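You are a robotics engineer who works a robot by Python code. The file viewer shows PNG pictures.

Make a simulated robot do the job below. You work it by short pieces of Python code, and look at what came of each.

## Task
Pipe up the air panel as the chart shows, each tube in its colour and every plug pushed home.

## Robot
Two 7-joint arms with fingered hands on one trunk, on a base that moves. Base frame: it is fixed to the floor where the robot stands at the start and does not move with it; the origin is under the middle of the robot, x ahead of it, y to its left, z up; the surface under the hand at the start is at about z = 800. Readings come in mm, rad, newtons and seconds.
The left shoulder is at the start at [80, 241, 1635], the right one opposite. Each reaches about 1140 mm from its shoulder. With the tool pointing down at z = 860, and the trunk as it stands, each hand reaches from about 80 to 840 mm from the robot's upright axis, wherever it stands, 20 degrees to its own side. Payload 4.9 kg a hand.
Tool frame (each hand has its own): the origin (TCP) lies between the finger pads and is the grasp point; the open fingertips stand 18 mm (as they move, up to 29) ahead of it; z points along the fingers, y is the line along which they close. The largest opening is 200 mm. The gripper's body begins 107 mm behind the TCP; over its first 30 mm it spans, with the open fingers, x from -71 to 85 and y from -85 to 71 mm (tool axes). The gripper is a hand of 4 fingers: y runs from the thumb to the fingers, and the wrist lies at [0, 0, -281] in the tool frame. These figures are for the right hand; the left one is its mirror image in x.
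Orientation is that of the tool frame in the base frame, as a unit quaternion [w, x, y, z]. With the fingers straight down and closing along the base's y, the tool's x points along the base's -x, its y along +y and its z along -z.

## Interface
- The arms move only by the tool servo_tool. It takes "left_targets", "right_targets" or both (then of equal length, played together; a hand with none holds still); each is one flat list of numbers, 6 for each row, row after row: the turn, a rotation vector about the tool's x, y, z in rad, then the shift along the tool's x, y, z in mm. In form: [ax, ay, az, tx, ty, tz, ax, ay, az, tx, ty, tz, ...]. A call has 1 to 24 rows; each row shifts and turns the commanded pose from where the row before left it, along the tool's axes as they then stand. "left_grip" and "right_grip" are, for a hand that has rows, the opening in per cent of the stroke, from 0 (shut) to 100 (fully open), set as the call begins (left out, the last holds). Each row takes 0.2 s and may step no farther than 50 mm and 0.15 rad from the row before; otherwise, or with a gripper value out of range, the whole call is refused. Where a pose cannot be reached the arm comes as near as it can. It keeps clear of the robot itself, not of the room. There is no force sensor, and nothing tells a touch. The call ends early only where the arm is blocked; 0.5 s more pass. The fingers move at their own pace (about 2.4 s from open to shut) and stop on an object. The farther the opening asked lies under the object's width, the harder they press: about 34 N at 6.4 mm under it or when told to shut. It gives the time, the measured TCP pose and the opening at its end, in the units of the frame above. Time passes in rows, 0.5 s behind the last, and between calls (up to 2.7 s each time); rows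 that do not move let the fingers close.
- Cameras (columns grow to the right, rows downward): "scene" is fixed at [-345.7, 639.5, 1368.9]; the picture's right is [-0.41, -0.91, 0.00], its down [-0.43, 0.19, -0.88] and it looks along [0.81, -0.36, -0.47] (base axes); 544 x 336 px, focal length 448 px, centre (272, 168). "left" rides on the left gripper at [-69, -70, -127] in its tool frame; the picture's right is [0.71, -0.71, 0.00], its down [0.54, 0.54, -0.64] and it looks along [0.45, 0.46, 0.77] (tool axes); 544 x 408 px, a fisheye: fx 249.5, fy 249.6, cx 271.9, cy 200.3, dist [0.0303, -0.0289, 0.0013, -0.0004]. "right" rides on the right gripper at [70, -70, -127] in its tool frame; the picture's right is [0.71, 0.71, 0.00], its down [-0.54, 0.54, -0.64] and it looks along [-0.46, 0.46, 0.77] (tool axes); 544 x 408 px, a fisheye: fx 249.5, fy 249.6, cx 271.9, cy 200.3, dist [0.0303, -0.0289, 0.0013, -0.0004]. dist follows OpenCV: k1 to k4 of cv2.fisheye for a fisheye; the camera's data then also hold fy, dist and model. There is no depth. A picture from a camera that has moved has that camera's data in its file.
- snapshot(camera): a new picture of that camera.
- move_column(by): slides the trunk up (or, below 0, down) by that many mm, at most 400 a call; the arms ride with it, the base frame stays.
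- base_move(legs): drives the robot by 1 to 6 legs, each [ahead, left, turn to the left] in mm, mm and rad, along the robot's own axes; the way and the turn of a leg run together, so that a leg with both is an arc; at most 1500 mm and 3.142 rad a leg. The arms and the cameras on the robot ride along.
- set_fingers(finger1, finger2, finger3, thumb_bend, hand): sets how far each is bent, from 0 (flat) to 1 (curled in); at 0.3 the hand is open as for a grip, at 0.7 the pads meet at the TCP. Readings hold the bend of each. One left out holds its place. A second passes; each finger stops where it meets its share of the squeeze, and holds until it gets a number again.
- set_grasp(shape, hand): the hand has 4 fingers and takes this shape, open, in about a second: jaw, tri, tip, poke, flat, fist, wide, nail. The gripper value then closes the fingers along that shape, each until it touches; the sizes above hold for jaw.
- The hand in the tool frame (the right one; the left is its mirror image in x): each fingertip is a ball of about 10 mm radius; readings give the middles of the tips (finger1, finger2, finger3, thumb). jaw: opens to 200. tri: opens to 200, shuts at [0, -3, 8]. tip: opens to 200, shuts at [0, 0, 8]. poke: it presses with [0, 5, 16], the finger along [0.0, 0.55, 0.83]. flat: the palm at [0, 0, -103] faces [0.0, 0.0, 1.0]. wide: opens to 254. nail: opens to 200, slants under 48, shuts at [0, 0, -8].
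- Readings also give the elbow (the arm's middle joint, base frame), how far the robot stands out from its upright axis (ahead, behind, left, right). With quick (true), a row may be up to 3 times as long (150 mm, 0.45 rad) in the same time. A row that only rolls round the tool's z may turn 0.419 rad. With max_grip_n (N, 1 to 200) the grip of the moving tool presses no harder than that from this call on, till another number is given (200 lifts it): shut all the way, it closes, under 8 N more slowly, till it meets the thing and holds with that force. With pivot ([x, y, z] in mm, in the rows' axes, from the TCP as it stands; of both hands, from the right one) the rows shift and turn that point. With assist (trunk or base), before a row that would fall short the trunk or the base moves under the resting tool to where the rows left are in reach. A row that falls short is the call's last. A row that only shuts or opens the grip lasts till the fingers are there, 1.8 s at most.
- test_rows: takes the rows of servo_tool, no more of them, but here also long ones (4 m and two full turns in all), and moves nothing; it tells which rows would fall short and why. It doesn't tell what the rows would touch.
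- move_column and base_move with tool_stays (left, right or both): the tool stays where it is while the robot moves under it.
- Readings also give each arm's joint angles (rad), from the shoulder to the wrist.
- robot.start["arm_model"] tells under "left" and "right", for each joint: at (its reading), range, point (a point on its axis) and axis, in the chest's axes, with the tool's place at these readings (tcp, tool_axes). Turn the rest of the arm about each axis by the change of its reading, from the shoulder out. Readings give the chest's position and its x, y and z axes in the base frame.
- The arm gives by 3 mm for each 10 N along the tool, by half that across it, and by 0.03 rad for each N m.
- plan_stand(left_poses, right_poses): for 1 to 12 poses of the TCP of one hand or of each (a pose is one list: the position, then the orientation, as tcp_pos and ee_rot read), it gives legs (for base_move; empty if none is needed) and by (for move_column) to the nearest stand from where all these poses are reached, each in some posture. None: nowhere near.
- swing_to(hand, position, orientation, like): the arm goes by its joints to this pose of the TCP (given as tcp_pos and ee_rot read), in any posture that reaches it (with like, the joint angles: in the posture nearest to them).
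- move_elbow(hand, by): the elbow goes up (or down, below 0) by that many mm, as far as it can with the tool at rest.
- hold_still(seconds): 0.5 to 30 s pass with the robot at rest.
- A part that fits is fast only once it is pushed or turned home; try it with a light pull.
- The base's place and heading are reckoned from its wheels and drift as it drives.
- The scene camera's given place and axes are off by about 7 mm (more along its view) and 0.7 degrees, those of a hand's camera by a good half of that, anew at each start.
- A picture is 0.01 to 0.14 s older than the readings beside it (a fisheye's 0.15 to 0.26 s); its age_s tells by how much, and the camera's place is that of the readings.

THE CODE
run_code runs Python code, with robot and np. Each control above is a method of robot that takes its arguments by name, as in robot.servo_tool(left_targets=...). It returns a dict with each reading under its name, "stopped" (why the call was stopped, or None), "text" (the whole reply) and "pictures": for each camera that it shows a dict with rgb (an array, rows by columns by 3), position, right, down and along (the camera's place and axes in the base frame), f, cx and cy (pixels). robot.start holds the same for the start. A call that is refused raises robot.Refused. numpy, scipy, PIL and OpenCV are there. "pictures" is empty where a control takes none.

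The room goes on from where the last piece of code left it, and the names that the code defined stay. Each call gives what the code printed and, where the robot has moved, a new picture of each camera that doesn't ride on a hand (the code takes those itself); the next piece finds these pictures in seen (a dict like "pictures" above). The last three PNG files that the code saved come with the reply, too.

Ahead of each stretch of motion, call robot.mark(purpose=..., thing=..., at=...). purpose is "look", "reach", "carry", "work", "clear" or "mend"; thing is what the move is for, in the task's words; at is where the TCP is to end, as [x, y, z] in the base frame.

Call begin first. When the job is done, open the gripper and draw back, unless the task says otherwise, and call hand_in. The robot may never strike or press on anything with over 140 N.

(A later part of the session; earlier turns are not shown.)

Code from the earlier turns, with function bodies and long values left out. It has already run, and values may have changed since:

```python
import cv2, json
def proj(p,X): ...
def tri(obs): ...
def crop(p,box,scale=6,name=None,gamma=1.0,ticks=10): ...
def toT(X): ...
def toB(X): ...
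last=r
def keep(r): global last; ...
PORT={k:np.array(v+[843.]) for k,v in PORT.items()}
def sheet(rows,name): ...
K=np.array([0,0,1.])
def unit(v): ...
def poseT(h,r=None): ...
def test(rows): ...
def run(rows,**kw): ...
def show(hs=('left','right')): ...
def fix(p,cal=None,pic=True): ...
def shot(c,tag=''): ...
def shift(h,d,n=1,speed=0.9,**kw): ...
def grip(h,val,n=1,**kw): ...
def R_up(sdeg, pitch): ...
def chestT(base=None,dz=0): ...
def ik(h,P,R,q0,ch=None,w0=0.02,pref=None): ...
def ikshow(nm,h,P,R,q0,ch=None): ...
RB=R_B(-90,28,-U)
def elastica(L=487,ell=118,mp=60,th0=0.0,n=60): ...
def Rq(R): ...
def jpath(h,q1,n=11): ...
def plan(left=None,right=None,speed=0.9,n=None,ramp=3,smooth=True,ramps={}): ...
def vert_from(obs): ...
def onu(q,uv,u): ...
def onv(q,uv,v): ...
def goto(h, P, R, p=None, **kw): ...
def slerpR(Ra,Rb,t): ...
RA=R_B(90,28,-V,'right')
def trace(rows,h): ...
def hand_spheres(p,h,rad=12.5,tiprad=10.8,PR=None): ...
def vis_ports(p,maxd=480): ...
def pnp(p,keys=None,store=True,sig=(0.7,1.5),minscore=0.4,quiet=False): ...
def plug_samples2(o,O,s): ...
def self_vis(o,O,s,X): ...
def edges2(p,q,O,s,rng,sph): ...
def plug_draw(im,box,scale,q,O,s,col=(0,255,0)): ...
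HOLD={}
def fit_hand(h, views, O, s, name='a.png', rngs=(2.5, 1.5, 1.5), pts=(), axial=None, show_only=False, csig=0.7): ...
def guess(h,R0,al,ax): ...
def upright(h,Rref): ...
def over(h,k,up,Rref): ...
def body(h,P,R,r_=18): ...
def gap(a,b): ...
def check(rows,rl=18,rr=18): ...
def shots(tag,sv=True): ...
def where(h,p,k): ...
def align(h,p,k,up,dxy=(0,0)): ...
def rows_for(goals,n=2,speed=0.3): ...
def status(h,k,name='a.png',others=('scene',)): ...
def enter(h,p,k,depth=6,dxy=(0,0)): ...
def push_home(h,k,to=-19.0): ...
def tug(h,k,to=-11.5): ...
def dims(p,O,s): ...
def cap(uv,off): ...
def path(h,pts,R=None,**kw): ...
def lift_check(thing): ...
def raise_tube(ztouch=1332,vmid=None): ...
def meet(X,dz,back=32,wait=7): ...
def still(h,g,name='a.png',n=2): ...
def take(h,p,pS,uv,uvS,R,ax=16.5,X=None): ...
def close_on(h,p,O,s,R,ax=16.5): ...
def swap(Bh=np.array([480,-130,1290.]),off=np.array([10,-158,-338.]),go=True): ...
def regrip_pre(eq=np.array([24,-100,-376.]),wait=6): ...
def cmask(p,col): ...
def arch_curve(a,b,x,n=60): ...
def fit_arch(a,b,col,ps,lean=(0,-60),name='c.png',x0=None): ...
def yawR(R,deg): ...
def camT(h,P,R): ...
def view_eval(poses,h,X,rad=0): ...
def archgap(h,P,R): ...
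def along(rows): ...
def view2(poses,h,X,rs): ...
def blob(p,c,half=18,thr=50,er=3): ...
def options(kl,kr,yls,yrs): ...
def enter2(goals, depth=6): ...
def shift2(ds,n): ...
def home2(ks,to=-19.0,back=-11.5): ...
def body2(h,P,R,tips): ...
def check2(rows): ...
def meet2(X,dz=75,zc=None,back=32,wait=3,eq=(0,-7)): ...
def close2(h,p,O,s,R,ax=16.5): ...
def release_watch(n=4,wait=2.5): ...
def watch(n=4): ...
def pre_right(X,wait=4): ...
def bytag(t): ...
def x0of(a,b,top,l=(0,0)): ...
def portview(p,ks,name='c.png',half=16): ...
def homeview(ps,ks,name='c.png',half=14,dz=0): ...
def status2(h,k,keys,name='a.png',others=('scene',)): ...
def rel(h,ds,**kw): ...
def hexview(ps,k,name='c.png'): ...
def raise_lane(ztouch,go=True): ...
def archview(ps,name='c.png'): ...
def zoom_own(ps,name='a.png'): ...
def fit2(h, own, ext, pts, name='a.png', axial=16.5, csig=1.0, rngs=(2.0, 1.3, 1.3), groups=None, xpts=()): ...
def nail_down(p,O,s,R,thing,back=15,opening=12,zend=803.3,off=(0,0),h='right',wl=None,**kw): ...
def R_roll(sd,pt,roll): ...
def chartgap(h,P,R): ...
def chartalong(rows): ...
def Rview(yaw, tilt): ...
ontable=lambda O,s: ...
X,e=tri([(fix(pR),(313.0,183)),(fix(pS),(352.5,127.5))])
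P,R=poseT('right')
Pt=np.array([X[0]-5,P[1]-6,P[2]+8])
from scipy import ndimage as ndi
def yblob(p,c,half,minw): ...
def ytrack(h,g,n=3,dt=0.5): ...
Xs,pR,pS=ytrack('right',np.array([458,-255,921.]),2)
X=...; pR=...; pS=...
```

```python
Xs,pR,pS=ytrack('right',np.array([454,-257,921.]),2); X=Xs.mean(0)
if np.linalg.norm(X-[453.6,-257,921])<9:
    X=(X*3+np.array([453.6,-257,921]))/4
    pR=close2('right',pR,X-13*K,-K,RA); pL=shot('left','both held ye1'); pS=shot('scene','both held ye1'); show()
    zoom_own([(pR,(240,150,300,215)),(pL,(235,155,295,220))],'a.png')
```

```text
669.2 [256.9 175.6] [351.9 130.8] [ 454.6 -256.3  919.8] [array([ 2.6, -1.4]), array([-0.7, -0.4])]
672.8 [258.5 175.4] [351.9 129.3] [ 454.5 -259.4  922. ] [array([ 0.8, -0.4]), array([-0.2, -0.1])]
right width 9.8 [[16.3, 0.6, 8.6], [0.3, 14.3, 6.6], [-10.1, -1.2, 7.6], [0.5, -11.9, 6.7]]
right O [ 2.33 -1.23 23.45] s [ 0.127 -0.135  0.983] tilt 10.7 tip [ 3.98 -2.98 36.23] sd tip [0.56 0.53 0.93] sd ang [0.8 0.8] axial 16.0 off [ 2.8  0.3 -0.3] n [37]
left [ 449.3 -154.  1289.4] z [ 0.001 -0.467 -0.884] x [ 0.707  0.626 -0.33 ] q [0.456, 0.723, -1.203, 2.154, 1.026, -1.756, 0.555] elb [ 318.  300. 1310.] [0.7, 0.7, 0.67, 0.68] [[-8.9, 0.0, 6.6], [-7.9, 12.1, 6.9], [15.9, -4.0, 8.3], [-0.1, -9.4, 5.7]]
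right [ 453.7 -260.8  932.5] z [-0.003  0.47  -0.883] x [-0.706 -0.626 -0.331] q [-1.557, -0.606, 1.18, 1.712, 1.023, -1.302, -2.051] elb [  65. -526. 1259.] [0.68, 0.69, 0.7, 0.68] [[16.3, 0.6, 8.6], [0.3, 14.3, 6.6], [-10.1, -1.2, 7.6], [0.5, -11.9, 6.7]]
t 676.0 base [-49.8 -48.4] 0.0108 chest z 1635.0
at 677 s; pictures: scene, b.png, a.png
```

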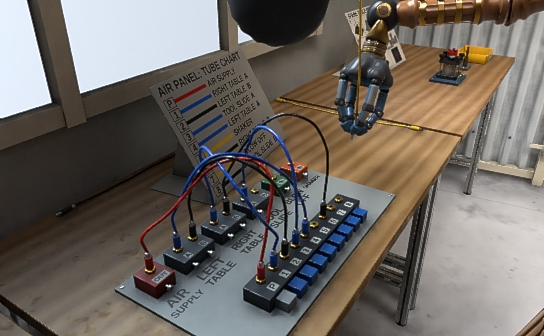

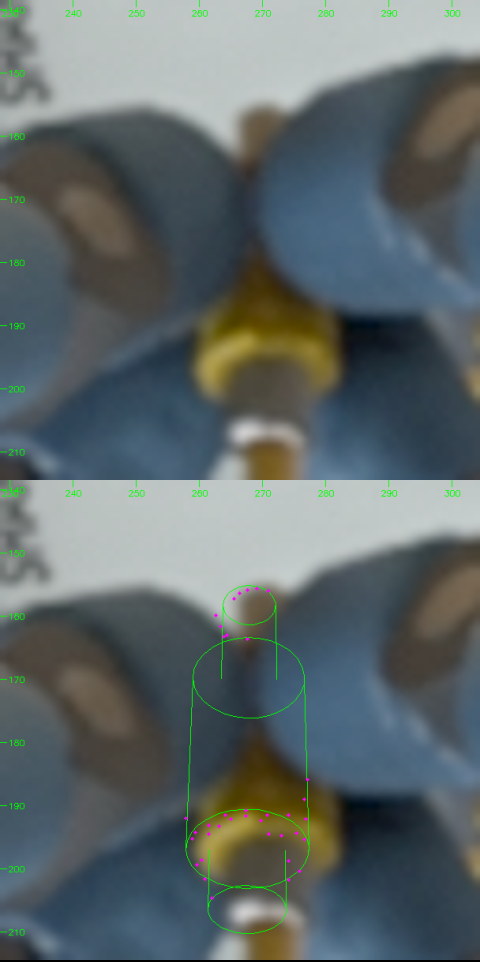

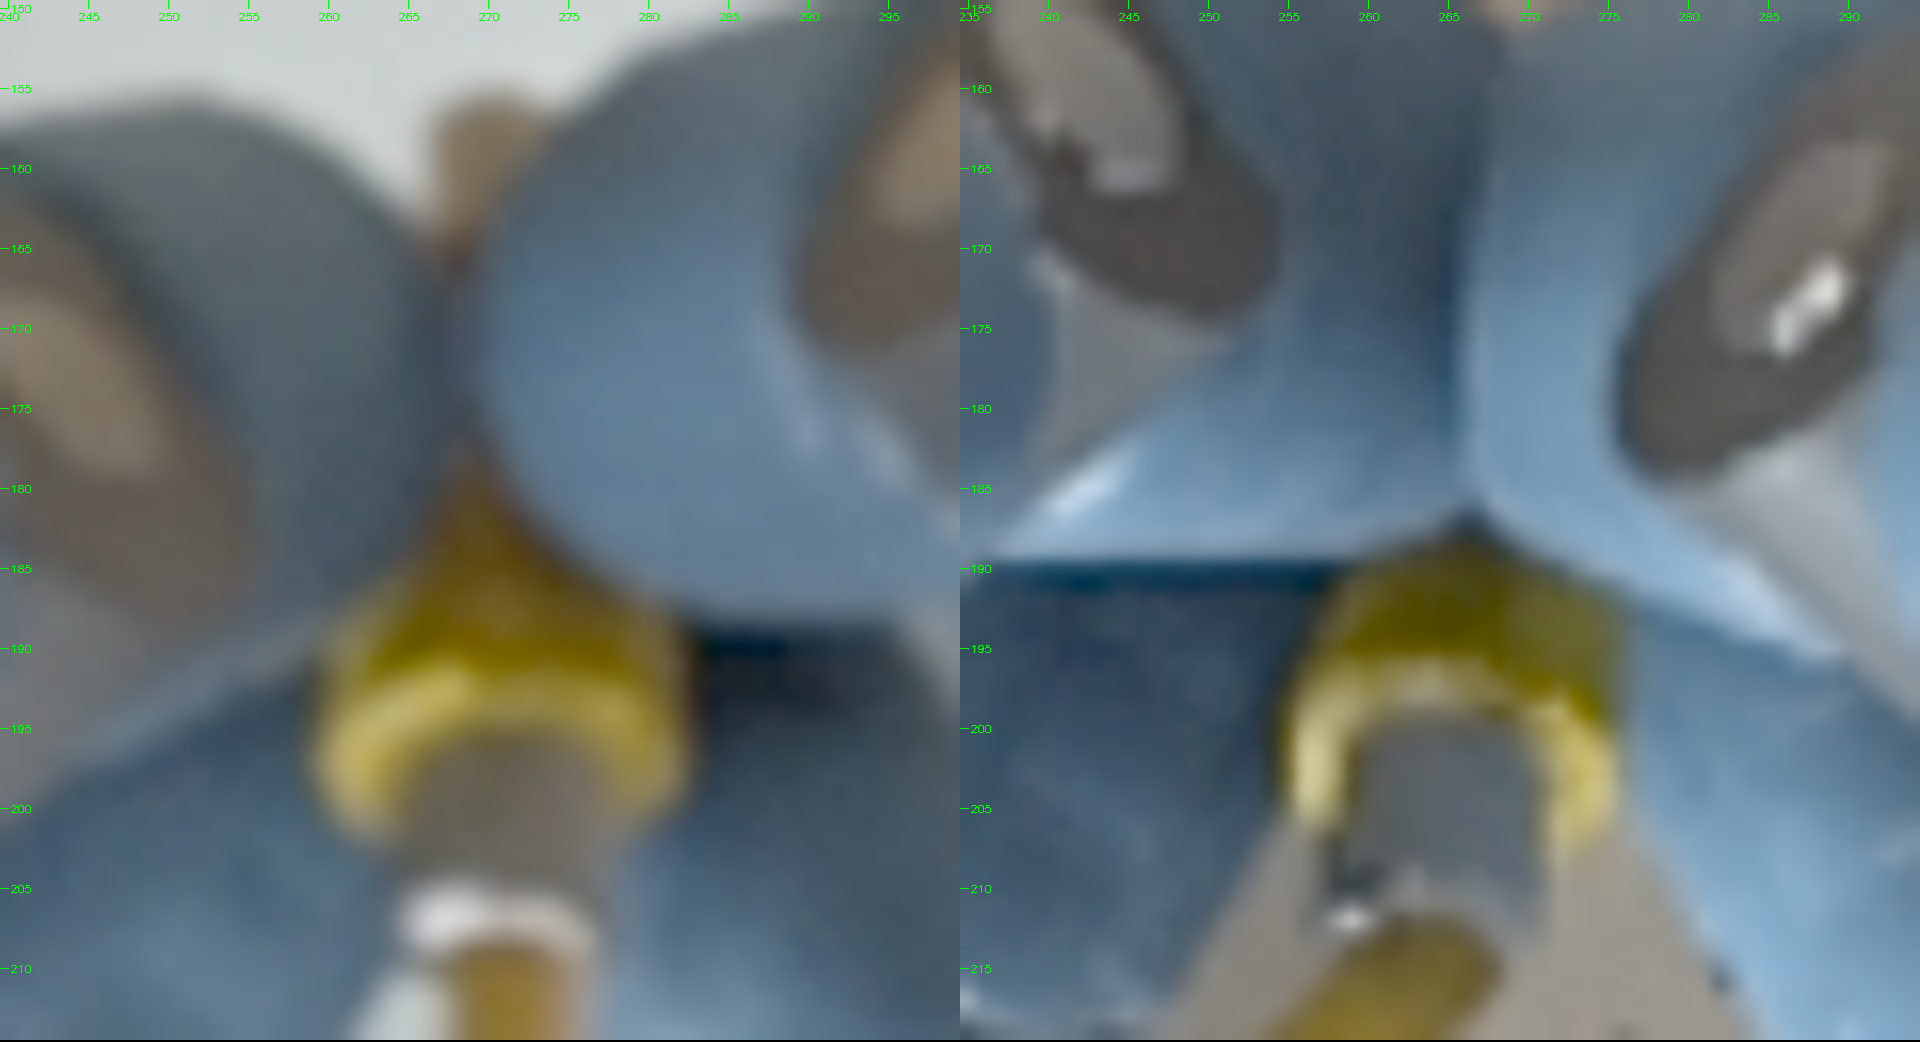

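```python
r=grip('right',0,max_grip_n=15)
fit2('right',pR,[(pS,pR)],[(-26,(271.0,197.7),.4),(-34,(271.0,208.3),.4),(13,(270.5,158.7),.6)],groups=[(1,4)],name='b.png')
HOLD['left']=(np.array([3.,3.,23]),unit([0.0,-0.05,1]))
fit2('left',pL,[],[(-26,(265.3,203.0),.4),(-34,(264.0,213.0),.4)],name='a.png',csig=2.5)
options('BO','7',[-85,-100],[-75,-90])
print(last['left_fingertips'],last['right_fingertips'])
```

```text
right O [ 4.55 -0.24 21.72] s [ 0.139 -0.145  0.98 ] tilt 11.6 tip [ 6.36 -2.12 34.45] sd tip uvz [0.44 0.85 0.56] max 0.86 axial 14.5 off [ 0.6 -0.7 -0.2] n [17] res [[-0.0, 0.4], [0.0, -0.5], [0.4, -0.4]]
left O [ 4.15  2.12 22.71] s [-0.071 -0.192  0.979] tilt 11.8 tip [ 3.23 -0.36 35.44] sd tip uvz [2.79 1.86 1.69] max 2.83 axial 15.3 off [-1.7 -3.7 -0.8] n [] res [[-0.0, -0.0], [0.0, -0.1]]
-85 -75 L sees R (245, 3, [67, 121]) R sees L (332, 0, [204, 253]) gap 68 [148, 72, 140, 140, 25] [158, 164, 151, 78, 90]
-85 -90 L sees R (245, 2, [67, 121]) R sees L (338, -1, [239, 260]) gap 70 [148, 72, 140, 140, 25] [152, 158, 145, 84, 84]
-100 -75 L sees R (268, 5, [84, 160]) R sees L (332, 0, [204, 253]) gap 77 [173, 87, 157, 169, 53] [158, 164, 151, 78, 90]
-100 -90 L sees R (268, 4, [84, 160]) R sees L (338, -1, [239, 260]) gap 79 [173, 87, 157, 169, 53] [152, 158, 145, 84, 84]
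[[-8.9, 0.0, 6.6], [-7.0, 12.7, 6.9], [15.6, -4.7, 8.8], [0.1, -8.3, 6.3]] [[16.7, -0.8, 8.5], [0.8, 13.8, 7.3], [-10.5, -0.4, 7.1], [-0.6, -13.2, 6.8]]
at 680 s; pictures: scene, b.png, a.png
```

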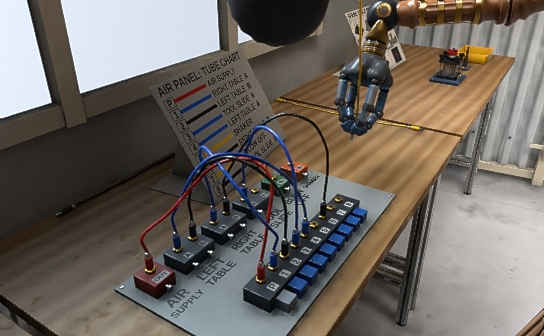

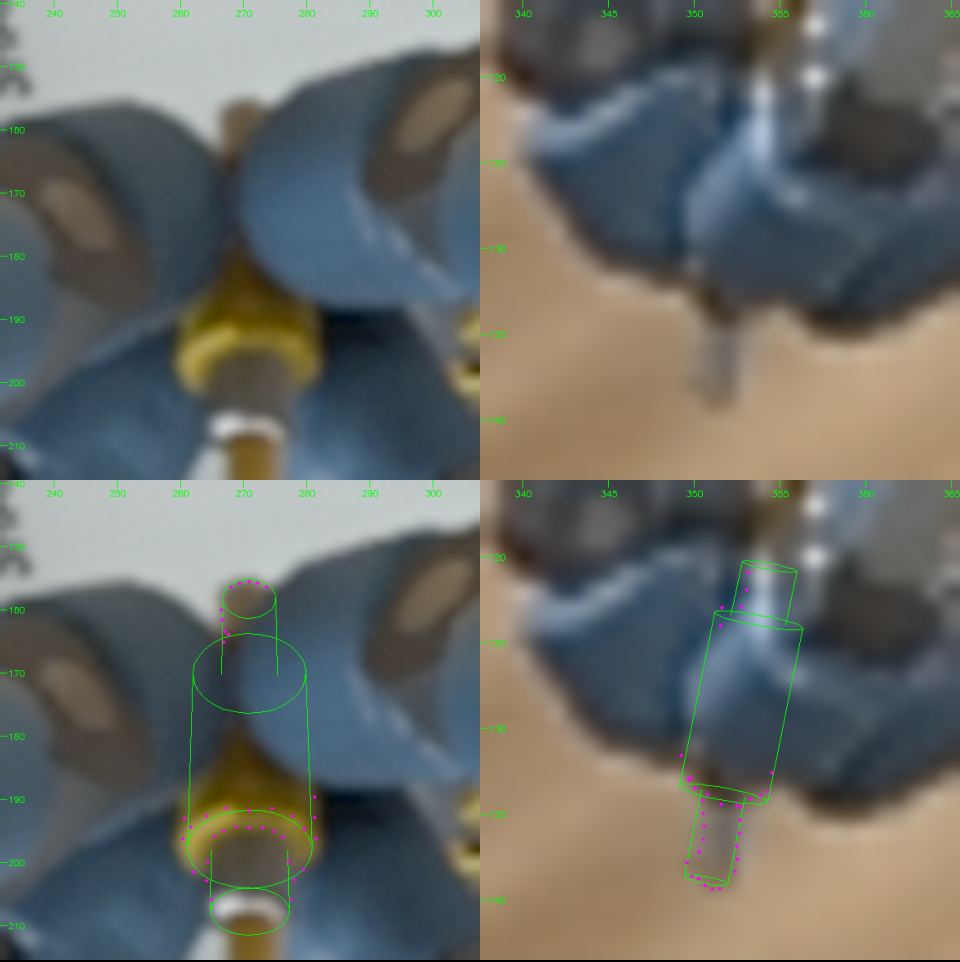

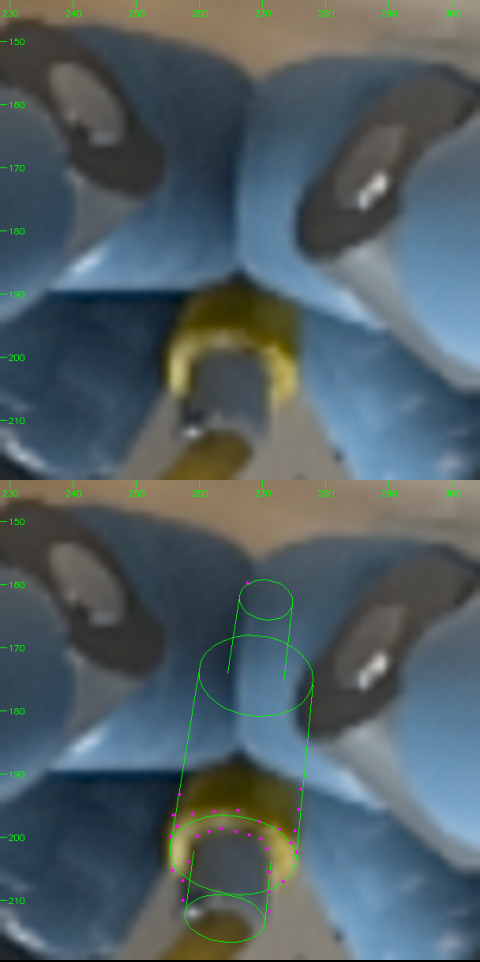

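```python
PLo,RLo=over('left','BO',24,yawR(RB,-100)); PRo,RRo=over('right','7',20,yawR(RA,-80))
print(PLo.round(),PRo.round(),RLo[:,2].round(2),RRo[:,2].round(2))
R0l=poseT('left')[1]; R0r=poseT('right')[1]
wl=[(np.array([530,-110,1200.]),slerpR(R0l,RLo,0.45)),(np.array([580,-75,1060.]),slerpR(R0l,RLo,0.9)),(PLo+[4,0,45],RLo),(PLo,RLo)]
wr=[(np.array([415,-200,945.]),slerpR(R0r,RRo,0.35)),(np.array([385,-95,940.]),slerpR(R0r,RRo,0.85)),(PRo+[0,-14,14],RRo),(PRo,RRo)]
rows=plan(left=wl,right=wr,speed=0.7,ramp=3); check(rows); along(rows); chartalong(rows); test(rows)
```

```text
[568. -55. 904.] [388. -23. 900.] [-0.12 -0.16 -0.98] [ 0.2   0.04 -0.98]
dist [370, 354, 333, 314, 297, 282, 269, 256, 239, 211, 188, 182] gap [178, 166, 155, 144, 132, 125, 125, 122, 116, 102, 88, 78]
left arch gap [331, 313, 291, 266, 241, 219, 199, 181, 151, 111, 73, 57]
right arch gap [298, 291, 282, 272, 256, 237, 218, 198, 176, 151, 112, 84]
left chart gap [395, 372, 341, 311, 283, 258, 232, 206, 176, 147, 120, 101]
right chart gap [245, 256, 265, 272, 276, 280, 285, 288, 290, 288, 276, 265]
24 rows; every row is in reach
left fingertips at the last pose, as now bent (base frame): [[503.0, 261.0, 897.0], [499.0, 248.0, 900.0], [527.0, 255.0, 897.0], [515.0, 265.0, 898.0]]
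right fingertips at the last pose, as now bent (base frame): [[323.0, 189.0, 889.0], [340.0, 203.0, 894.0], [350.0, 189.0, 894.0], [340.0, 176.0, 891.0]]
at 682 s; pictures: scene
```

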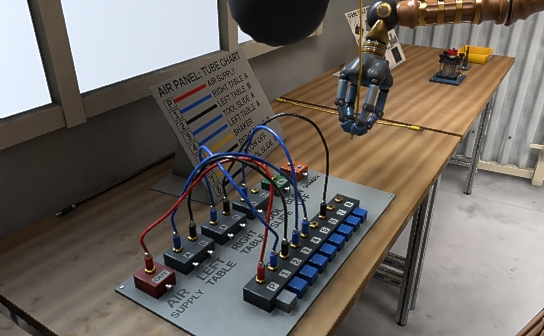

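```python
robot.mark(purpose="carry",thing="yellow tube from port 7 to BLOW OFF",at=toB(PRo).round().tolist())
r=run(rows); print(r.get('stopped')); keep(robot.hold_still(seconds=0.5)); show()
pL,pR,pS=shots('over 7 BO')
```

```text
None
left [571.4 -54.3 904.3] z [-0.126 -0.164 -0.978] x [ 0.545 -0.835  0.069] q [0.38, 0.806, -1.595, 1.182, 1.059, -1.237, -1.724] elb [ 344.  281. 1325.] [0.71, 0.69, 0.68, 0.68] [[-8.9, 0.0, 6.6], [-6.8, 11.1, 7.7], [13.8, -5.6, 8.3], [0.1, -8.3, 6.3]]
right [389.2 -23.7 899.7] z [ 0.195  0.037 -0.98 ] x [-0.805  0.577 -0.138] q [-1.141, -0.159, 0.386, 1.794, -0.052, -1.477, -0.187] elb [  33. -326. 1186.] [0.67, 0.69, 0.7, 0.68] [[17.7, 0.3, 8.5], [-0.7, 14.3, 6.8], [-10.5, -0.4, 7.1], [-0.6, -13.2, 6.8]]
t 688.4 base [-49.8 -48.4] 0.0108 chest z 1634.1
at 688 s; pictures: scene, left.png, right.png, scene.png
```

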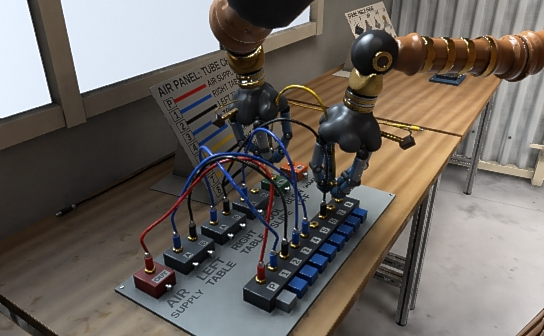

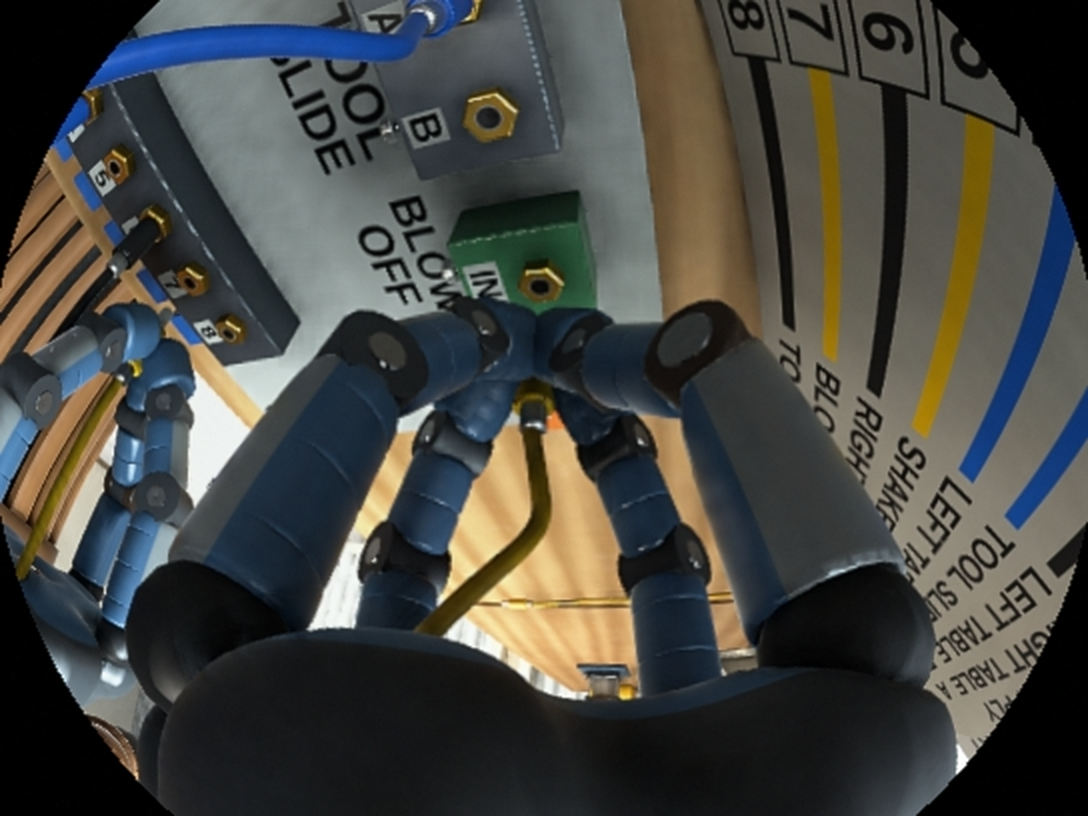

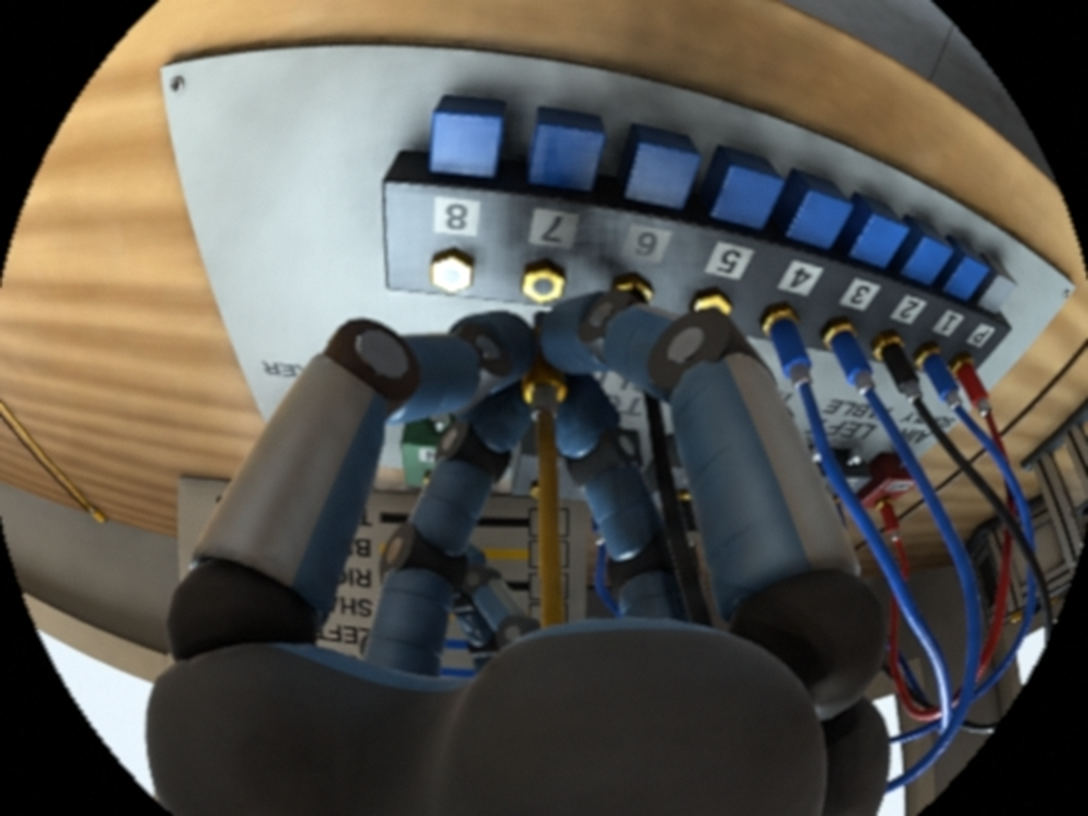

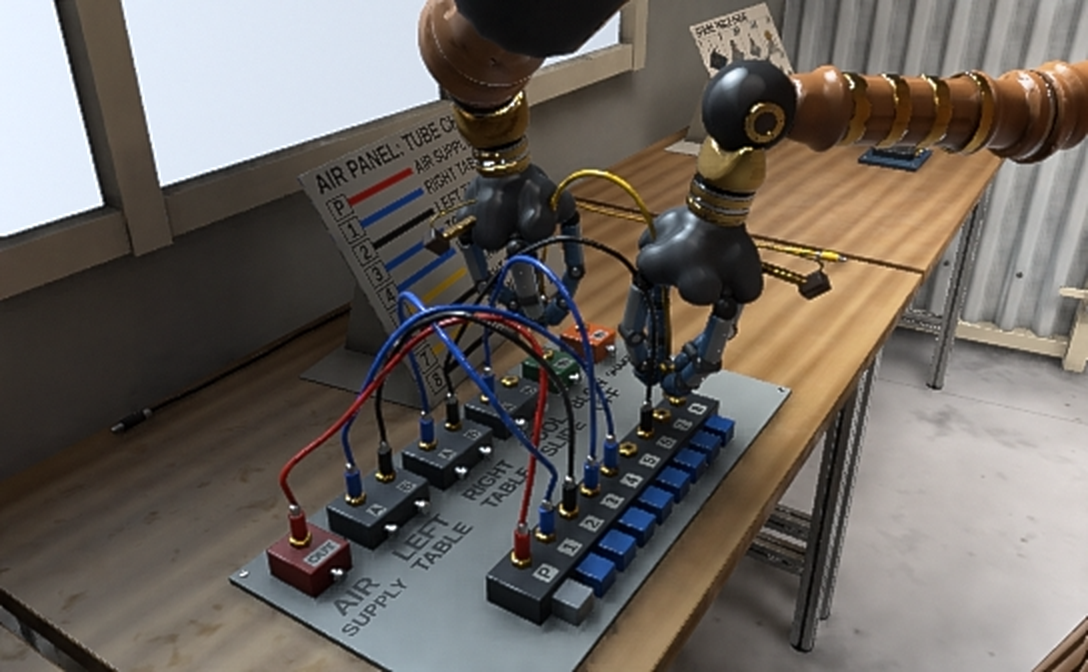

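```python
pnp(pR,keys=['8','7'],minscore=0.0); pnp(pL,keys=['5','7','8','TB','BO'],minscore=0.02)
portview(pR,['8','7'],'c.png')
zoom_own([(pR,(240,150,300,215)),(pL,(235,160,295,225))],'a.png')
c1=proj(fix(pS),toB(PORT['7']+K*25)).astype(int); c2=proj(fix(pS),toB(PORT['BO']+K*25)).astype(int); c3=proj(fix(pL),toB(PORT['7']+K*25)).astype(int)
sheet([[crop(p_,(c[0]-18,c[1]-18,c[0]+18,c[1]+18),18,None,0.55,ticks=2) for p_,c in ((pS,c1),(pS,c2),(pL,c3))]],'b.png')
```

```text
pnp 507 right [-0.99 -0.11 -0.26] [-0.1  0.2 -0.1] {'8': 0.2, '7': 0.19}
pnp 506 left [-0.26  0.45  0.26] [ 0.1 -0.7  0.4] {'5': 0.38, '7': 0.11, '8': 0.26, 'TB': 0.35, 'BO': 0.25}
8 [225.34 137.17]
7 [271.41 142.6 ]
at 688 s; pictures: c.png, a.png, b.png
```

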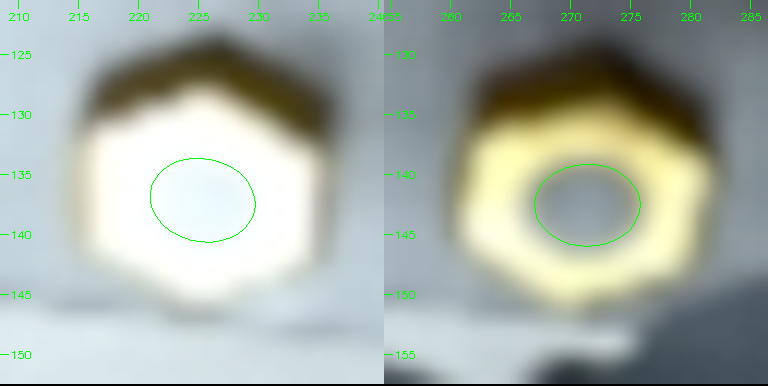

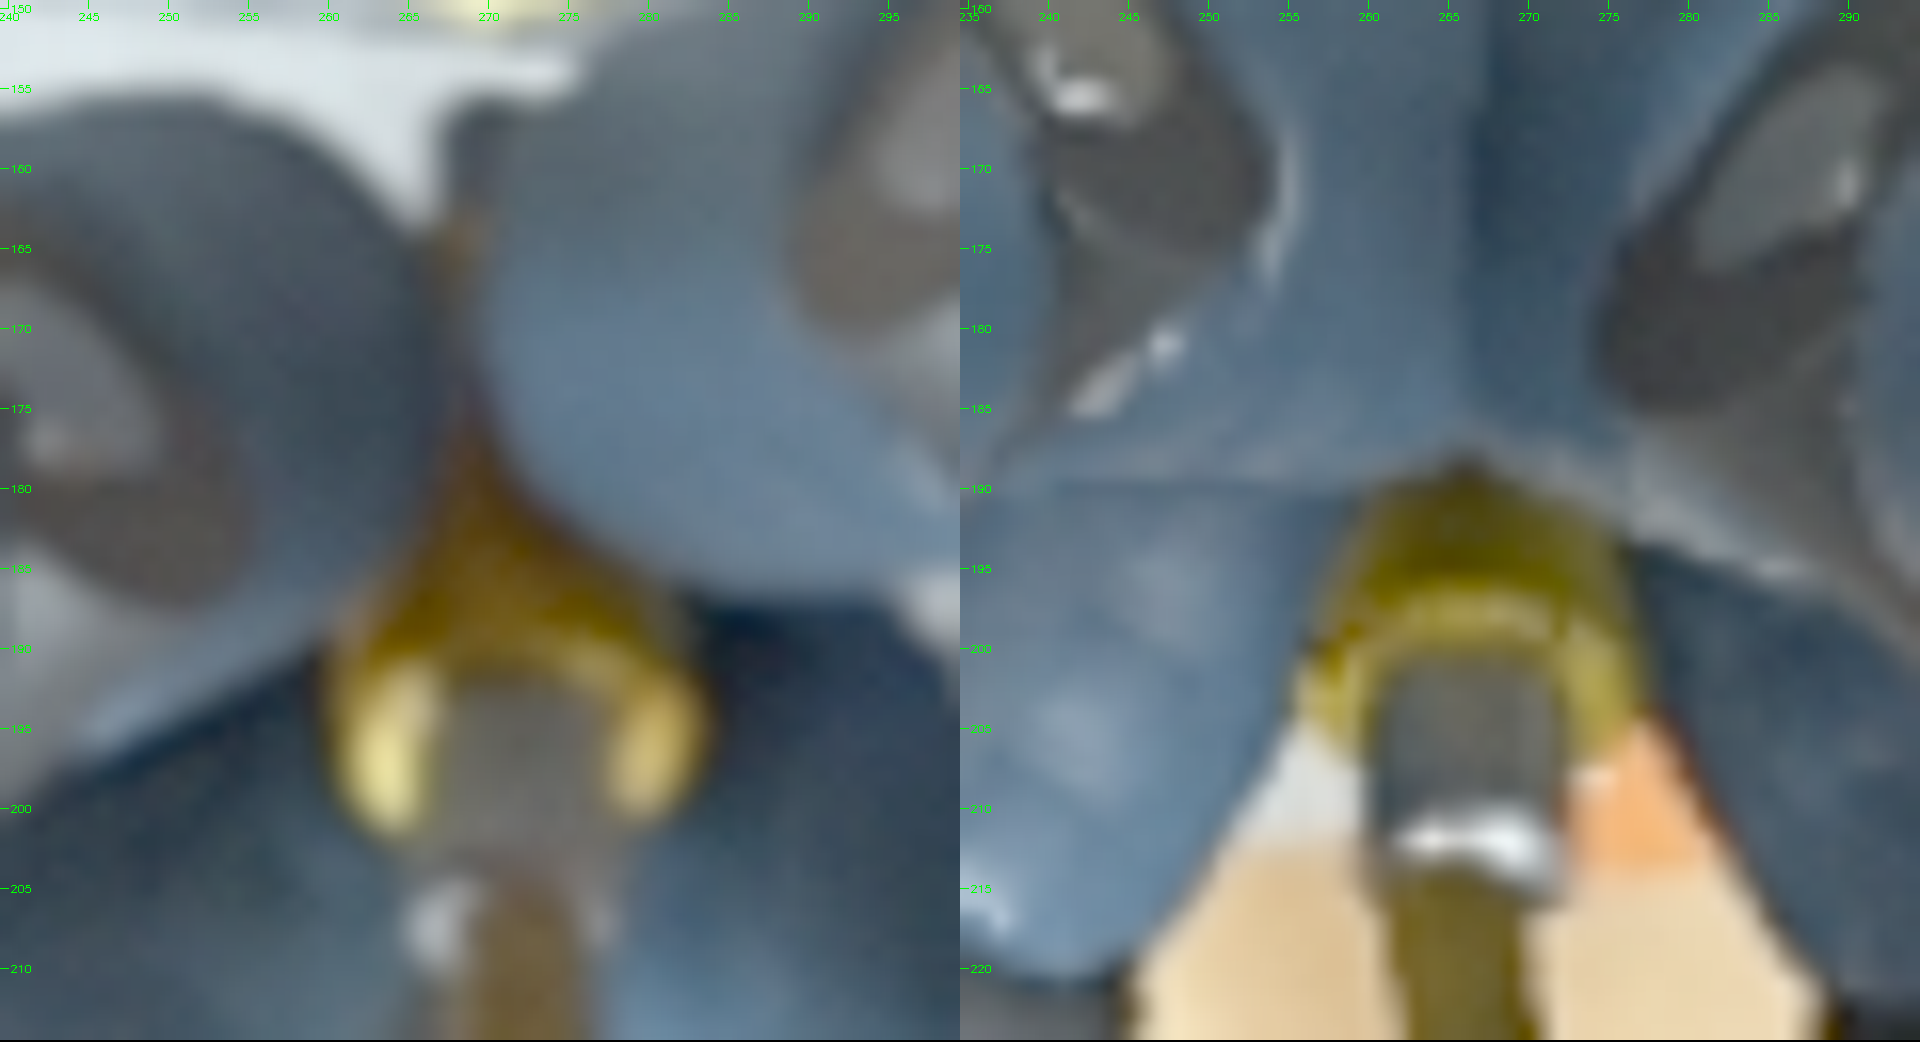

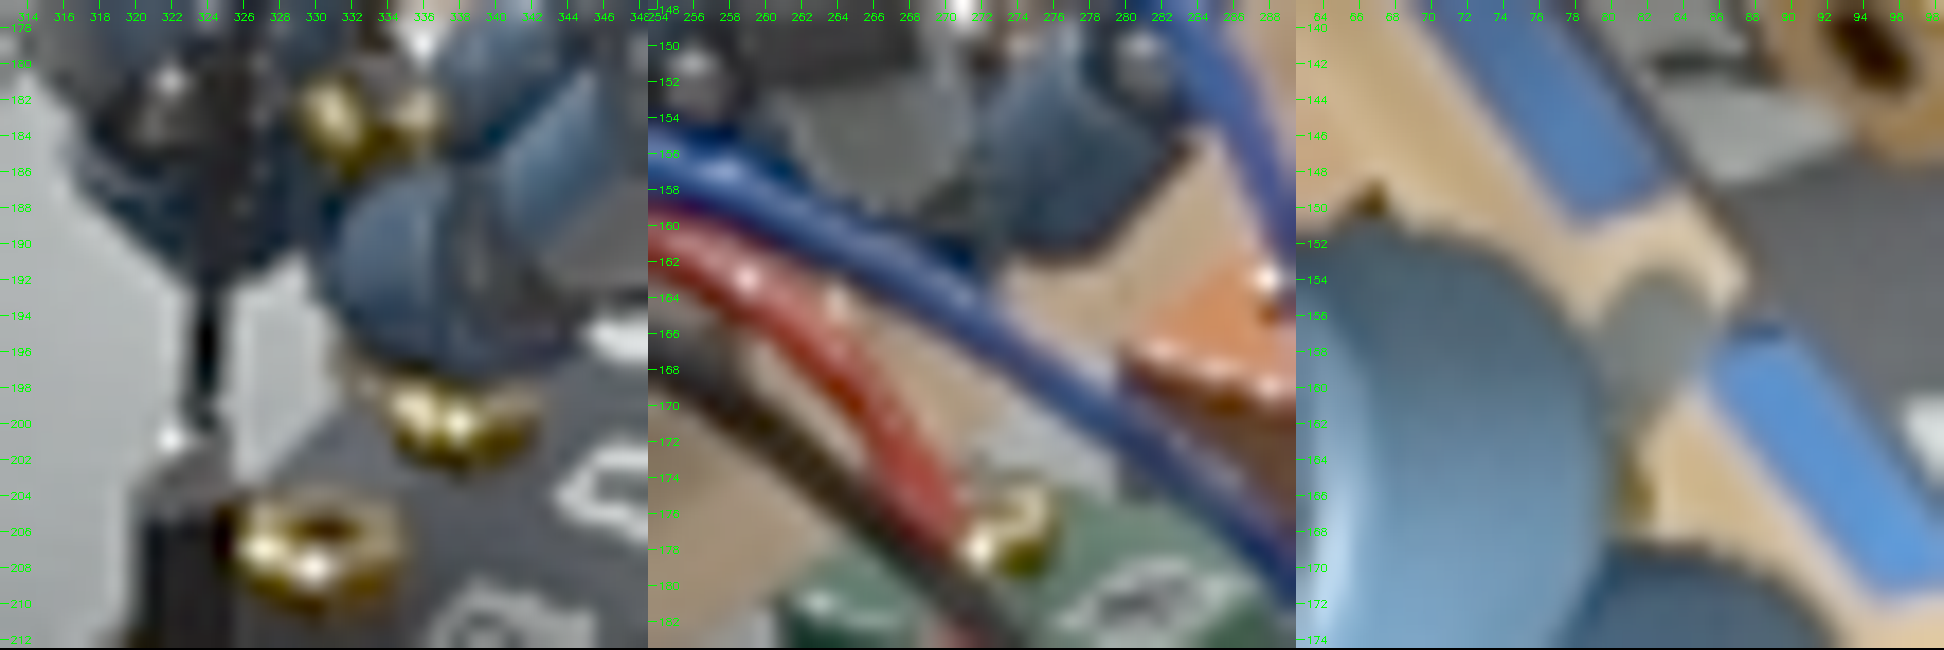

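```python
fit2('right',pR,[(pS,pR),(pL,pR)],[(-26,(272.0,196.0),.35),(-34,(271.8,206.3),.35),(13,(271.0,159.0),.5)],groups=[(4,),(1,4)],name='a.png',axial=15,csig=1.5)
where('right',pR,'7'); print(last['right_fingertips'])
```

```text
right O [ 4.25  0.47 22.96] s [ 0.1   -0.119  0.988] tilt 8.9 tip [ 5.55 -1.07 35.8 ] sd tip uvz [0.44 0.28 0.36] max 0.45 axial 15.5 off [ 0.9 -1.8 -0.3] n [4, 15] res [[-0.2, 0.5], [0.2, -0.5], [0.1, -0.2]]
right 7 tip-port [ 1.14 -0.07 18.78] lean deg (u,v) [ 2.6 -0.1]
[[17.7, 0.3, 8.5], [-0.7, 14.3, 6.8], [-10.5, -0.4, 7.1], [-0.6, -13.2, 6.8]]
at 688 s; pictures: a.png
```

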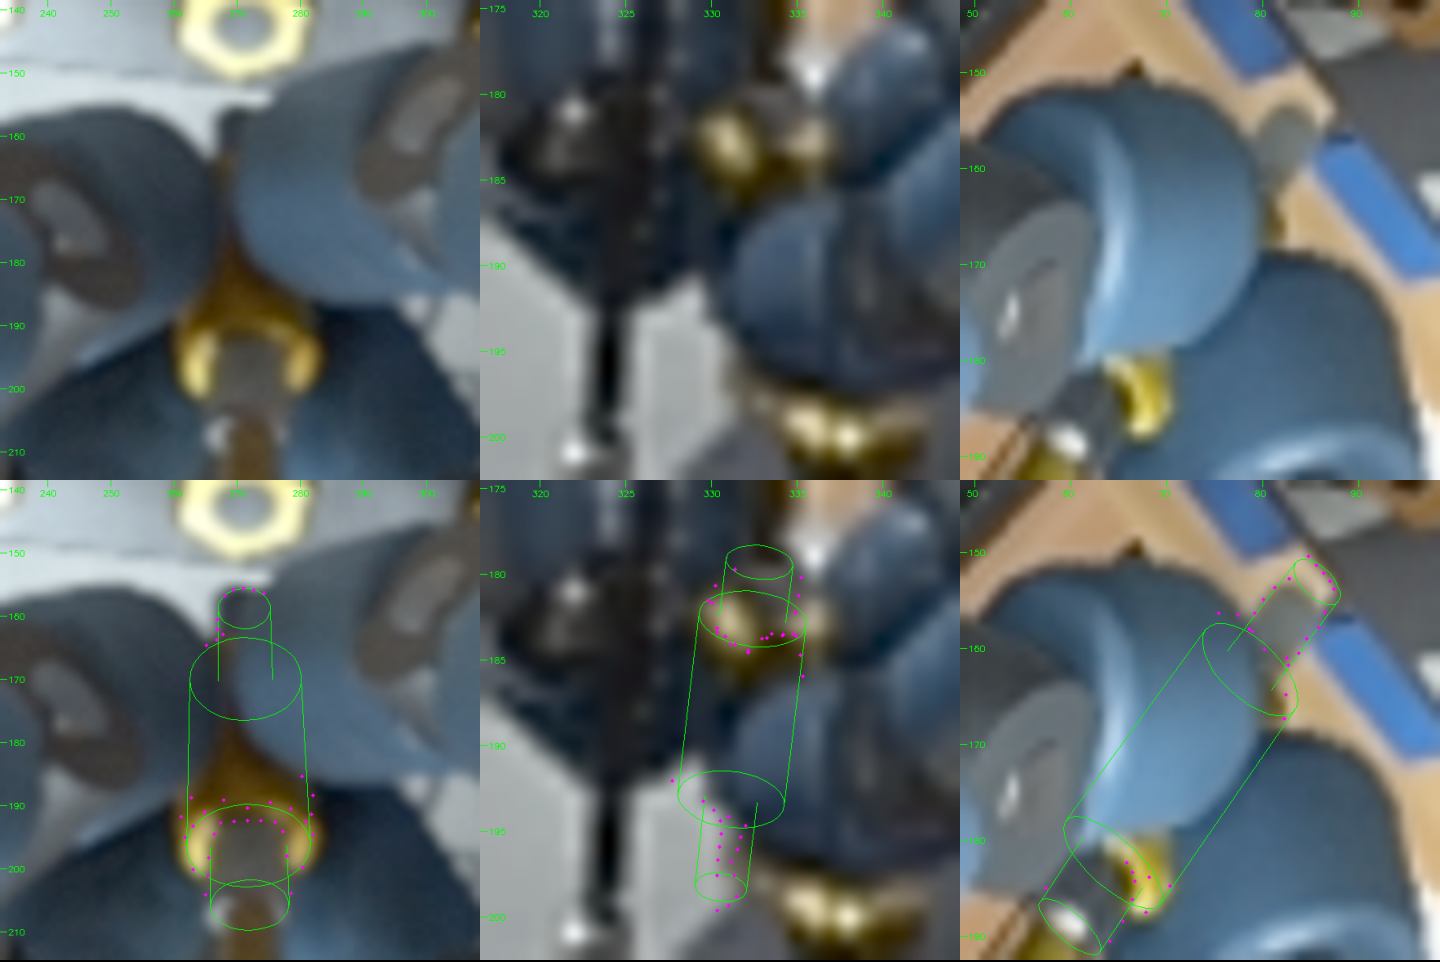

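```python
fit2('right',pR,[(pS,pR),(pL,pR)],[(-26,(272.0,196.0),.35),(-34,(271.8,206.3),.35),(13,(271.0,159.0),.5)],groups=[(),()],name='a.png',axial=14,csig=1.5,xpts=[(1,13,(83.3,155.3),0.4),(1,-34,(59.0,190.0),0.8),(0,-26,(333.0,181.7),0.6)])
where('right',pR,'7')
```

```text
right O [ 5.49 -0.73 20.64] s [ 0.098 -0.116  0.988] tilt 8.7 tip [ 6.76 -2.24 33.49] sd tip uvz [0.55 0.32 0.38] max 0.55 axial 13.5 off [-0.6 -0.3  0. ] n [0, 0] res [[-0.2, 0.6], [0.2, -0.2], [0.2, -0.5]]
right 7 tip-port [-0.94 -0.41 20.71] lean deg (u,v) [ 2.8 -0.1]
at 688 s; pictures: a.png
```

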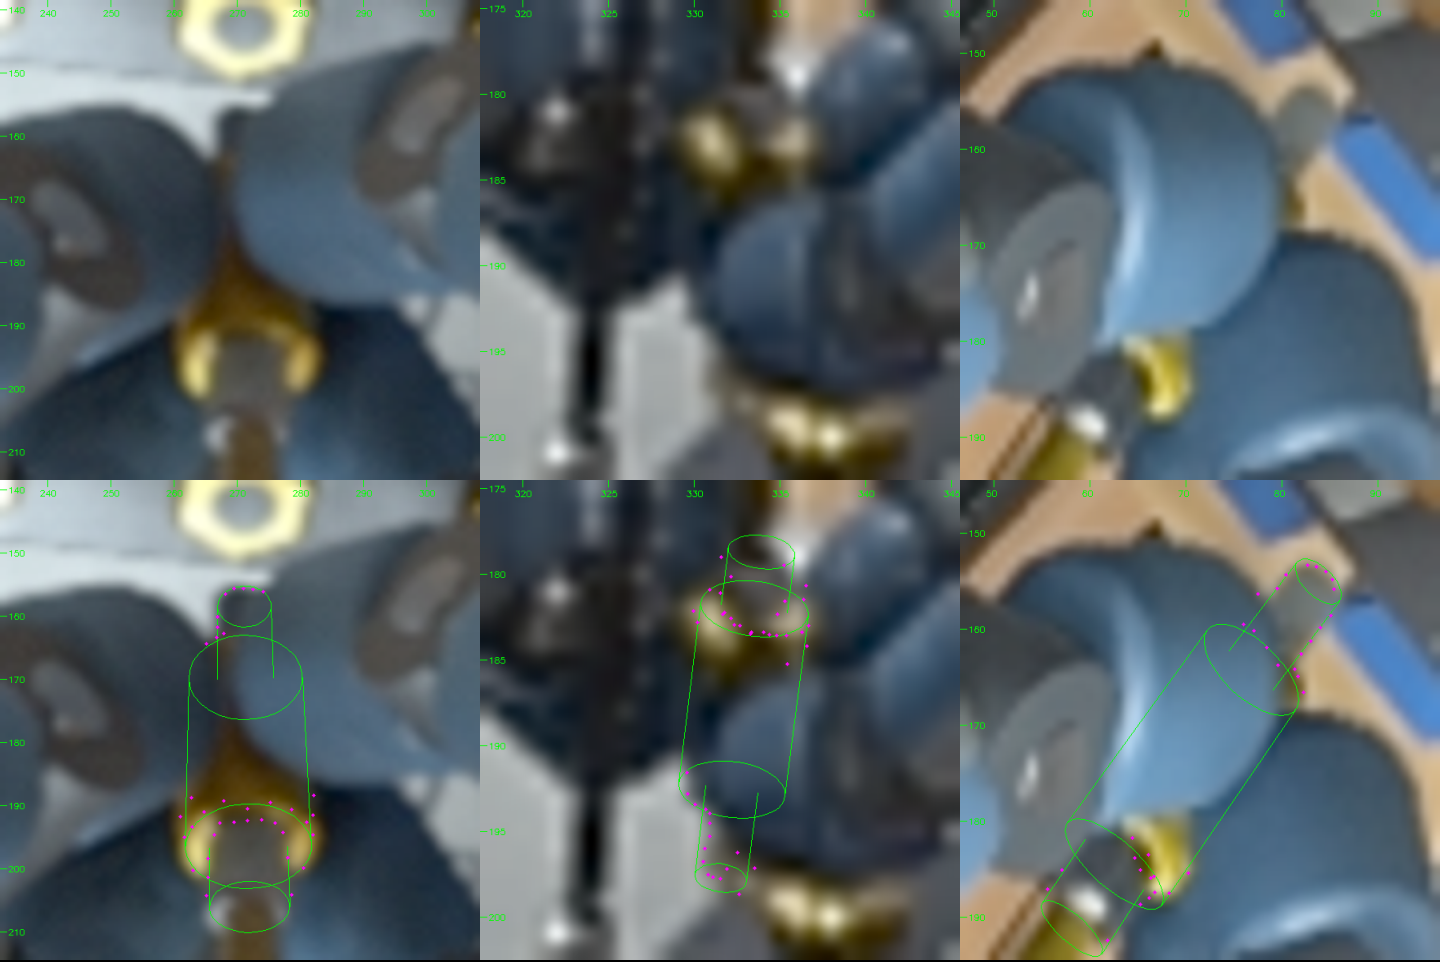

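```python
r=enter2({'right':(pR,'7')},depth=7); print(r.get('stopped')); show()
d=status2('right','7',['8'],others=('scene','left'))
```

```text
None
left [570.8 -56.4 904. ] z [-0.126 -0.164 -0.978] x [ 0.545 -0.835  0.069] q [0.379, 0.805, -1.595, 1.18, 1.059, -1.237, -1.723] elb [ 342.  279. 1321.] [0.71, 0.69, 0.68, 0.68] [[-8.9, 0.0, 6.6], [-6.8, 11.1, 7.7], [13.8, -5.6, 8.3], [0.1, -8.3, 6.3]]
right [390.  -23.8 873.3] z [ 0.148  0.042 -0.988] x [-0.812  0.576 -0.097] q [-1.122, -0.126, 0.401, 1.707, -0.021, -1.45, -0.225] elb [  36. -310. 1186.] [0.67, 0.69, 0.7, 0.68] [[17.7, 0.3, 8.5], [-0.7, 14.3, 6.8], [-10.5, -0.4, 7.1], [-0.6, -13.2, 6.8]]
t 689.7 base [-49.8 -48.4] 0.0108 chest z 1634.2
right 7 tip-port [-0.23  0.11 -5.31] lean deg (u,v) [0.1 0.2]
pnp 509 no ports
right 7 tip-port [-0.23  0.11 -5.31] lean deg (u,v) [0.1 0.2]
[[17.7, 0.3, 8.5], [-0.7, 14.3, 6.8], [-10.5, -0.4, 7.1], [-0.6, -13.2, 6.8]] 9.5
at 690 s; pictures: scene, a.png
```

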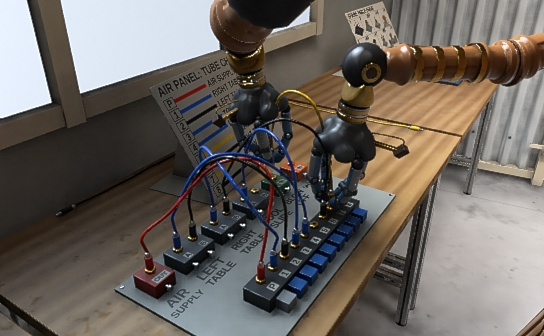

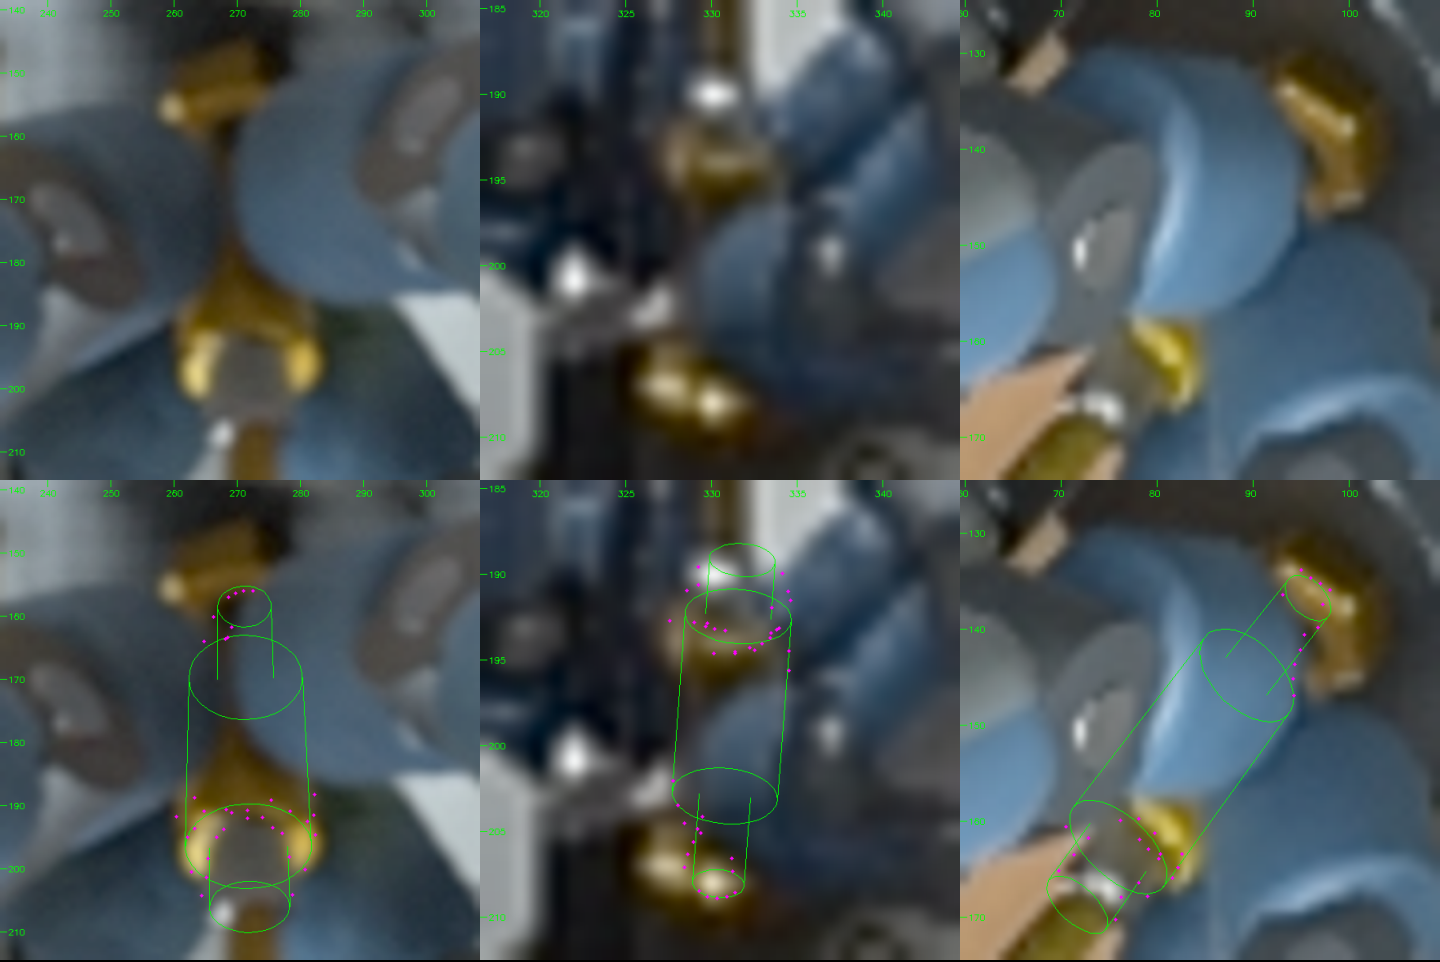

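```python
r=shift('right',[0,0,-13],n=3,max_grip_n=32,right_grip=0); print(r.get('stopped'))
d=status2('right','7',['8'],others=('scene','left')); print(last['left_fingertips'])
```

```text
None
right 7 tip-port [  0.71  -0.48 -12.97] lean deg (u,v) [0.1 0.3]
pnp 512 no ports
right 7 tip-port [  0.71  -0.48 -12.97] lean deg (u,v) [0.1 0.3]
[[17.8, 0.3, 7.0], [0.1, 12.8, 7.2], [-8.4, 0.2, 5.9], [0.4, -11.4, 6.3]] 10.3
[[-8.9, 0.0, 6.6], [-6.8, 11.1, 7.7], [13.8, -5.6, 8.3], [0.1, -8.3, 6.3]]
at 691 s; pictures: scene, a.png
```

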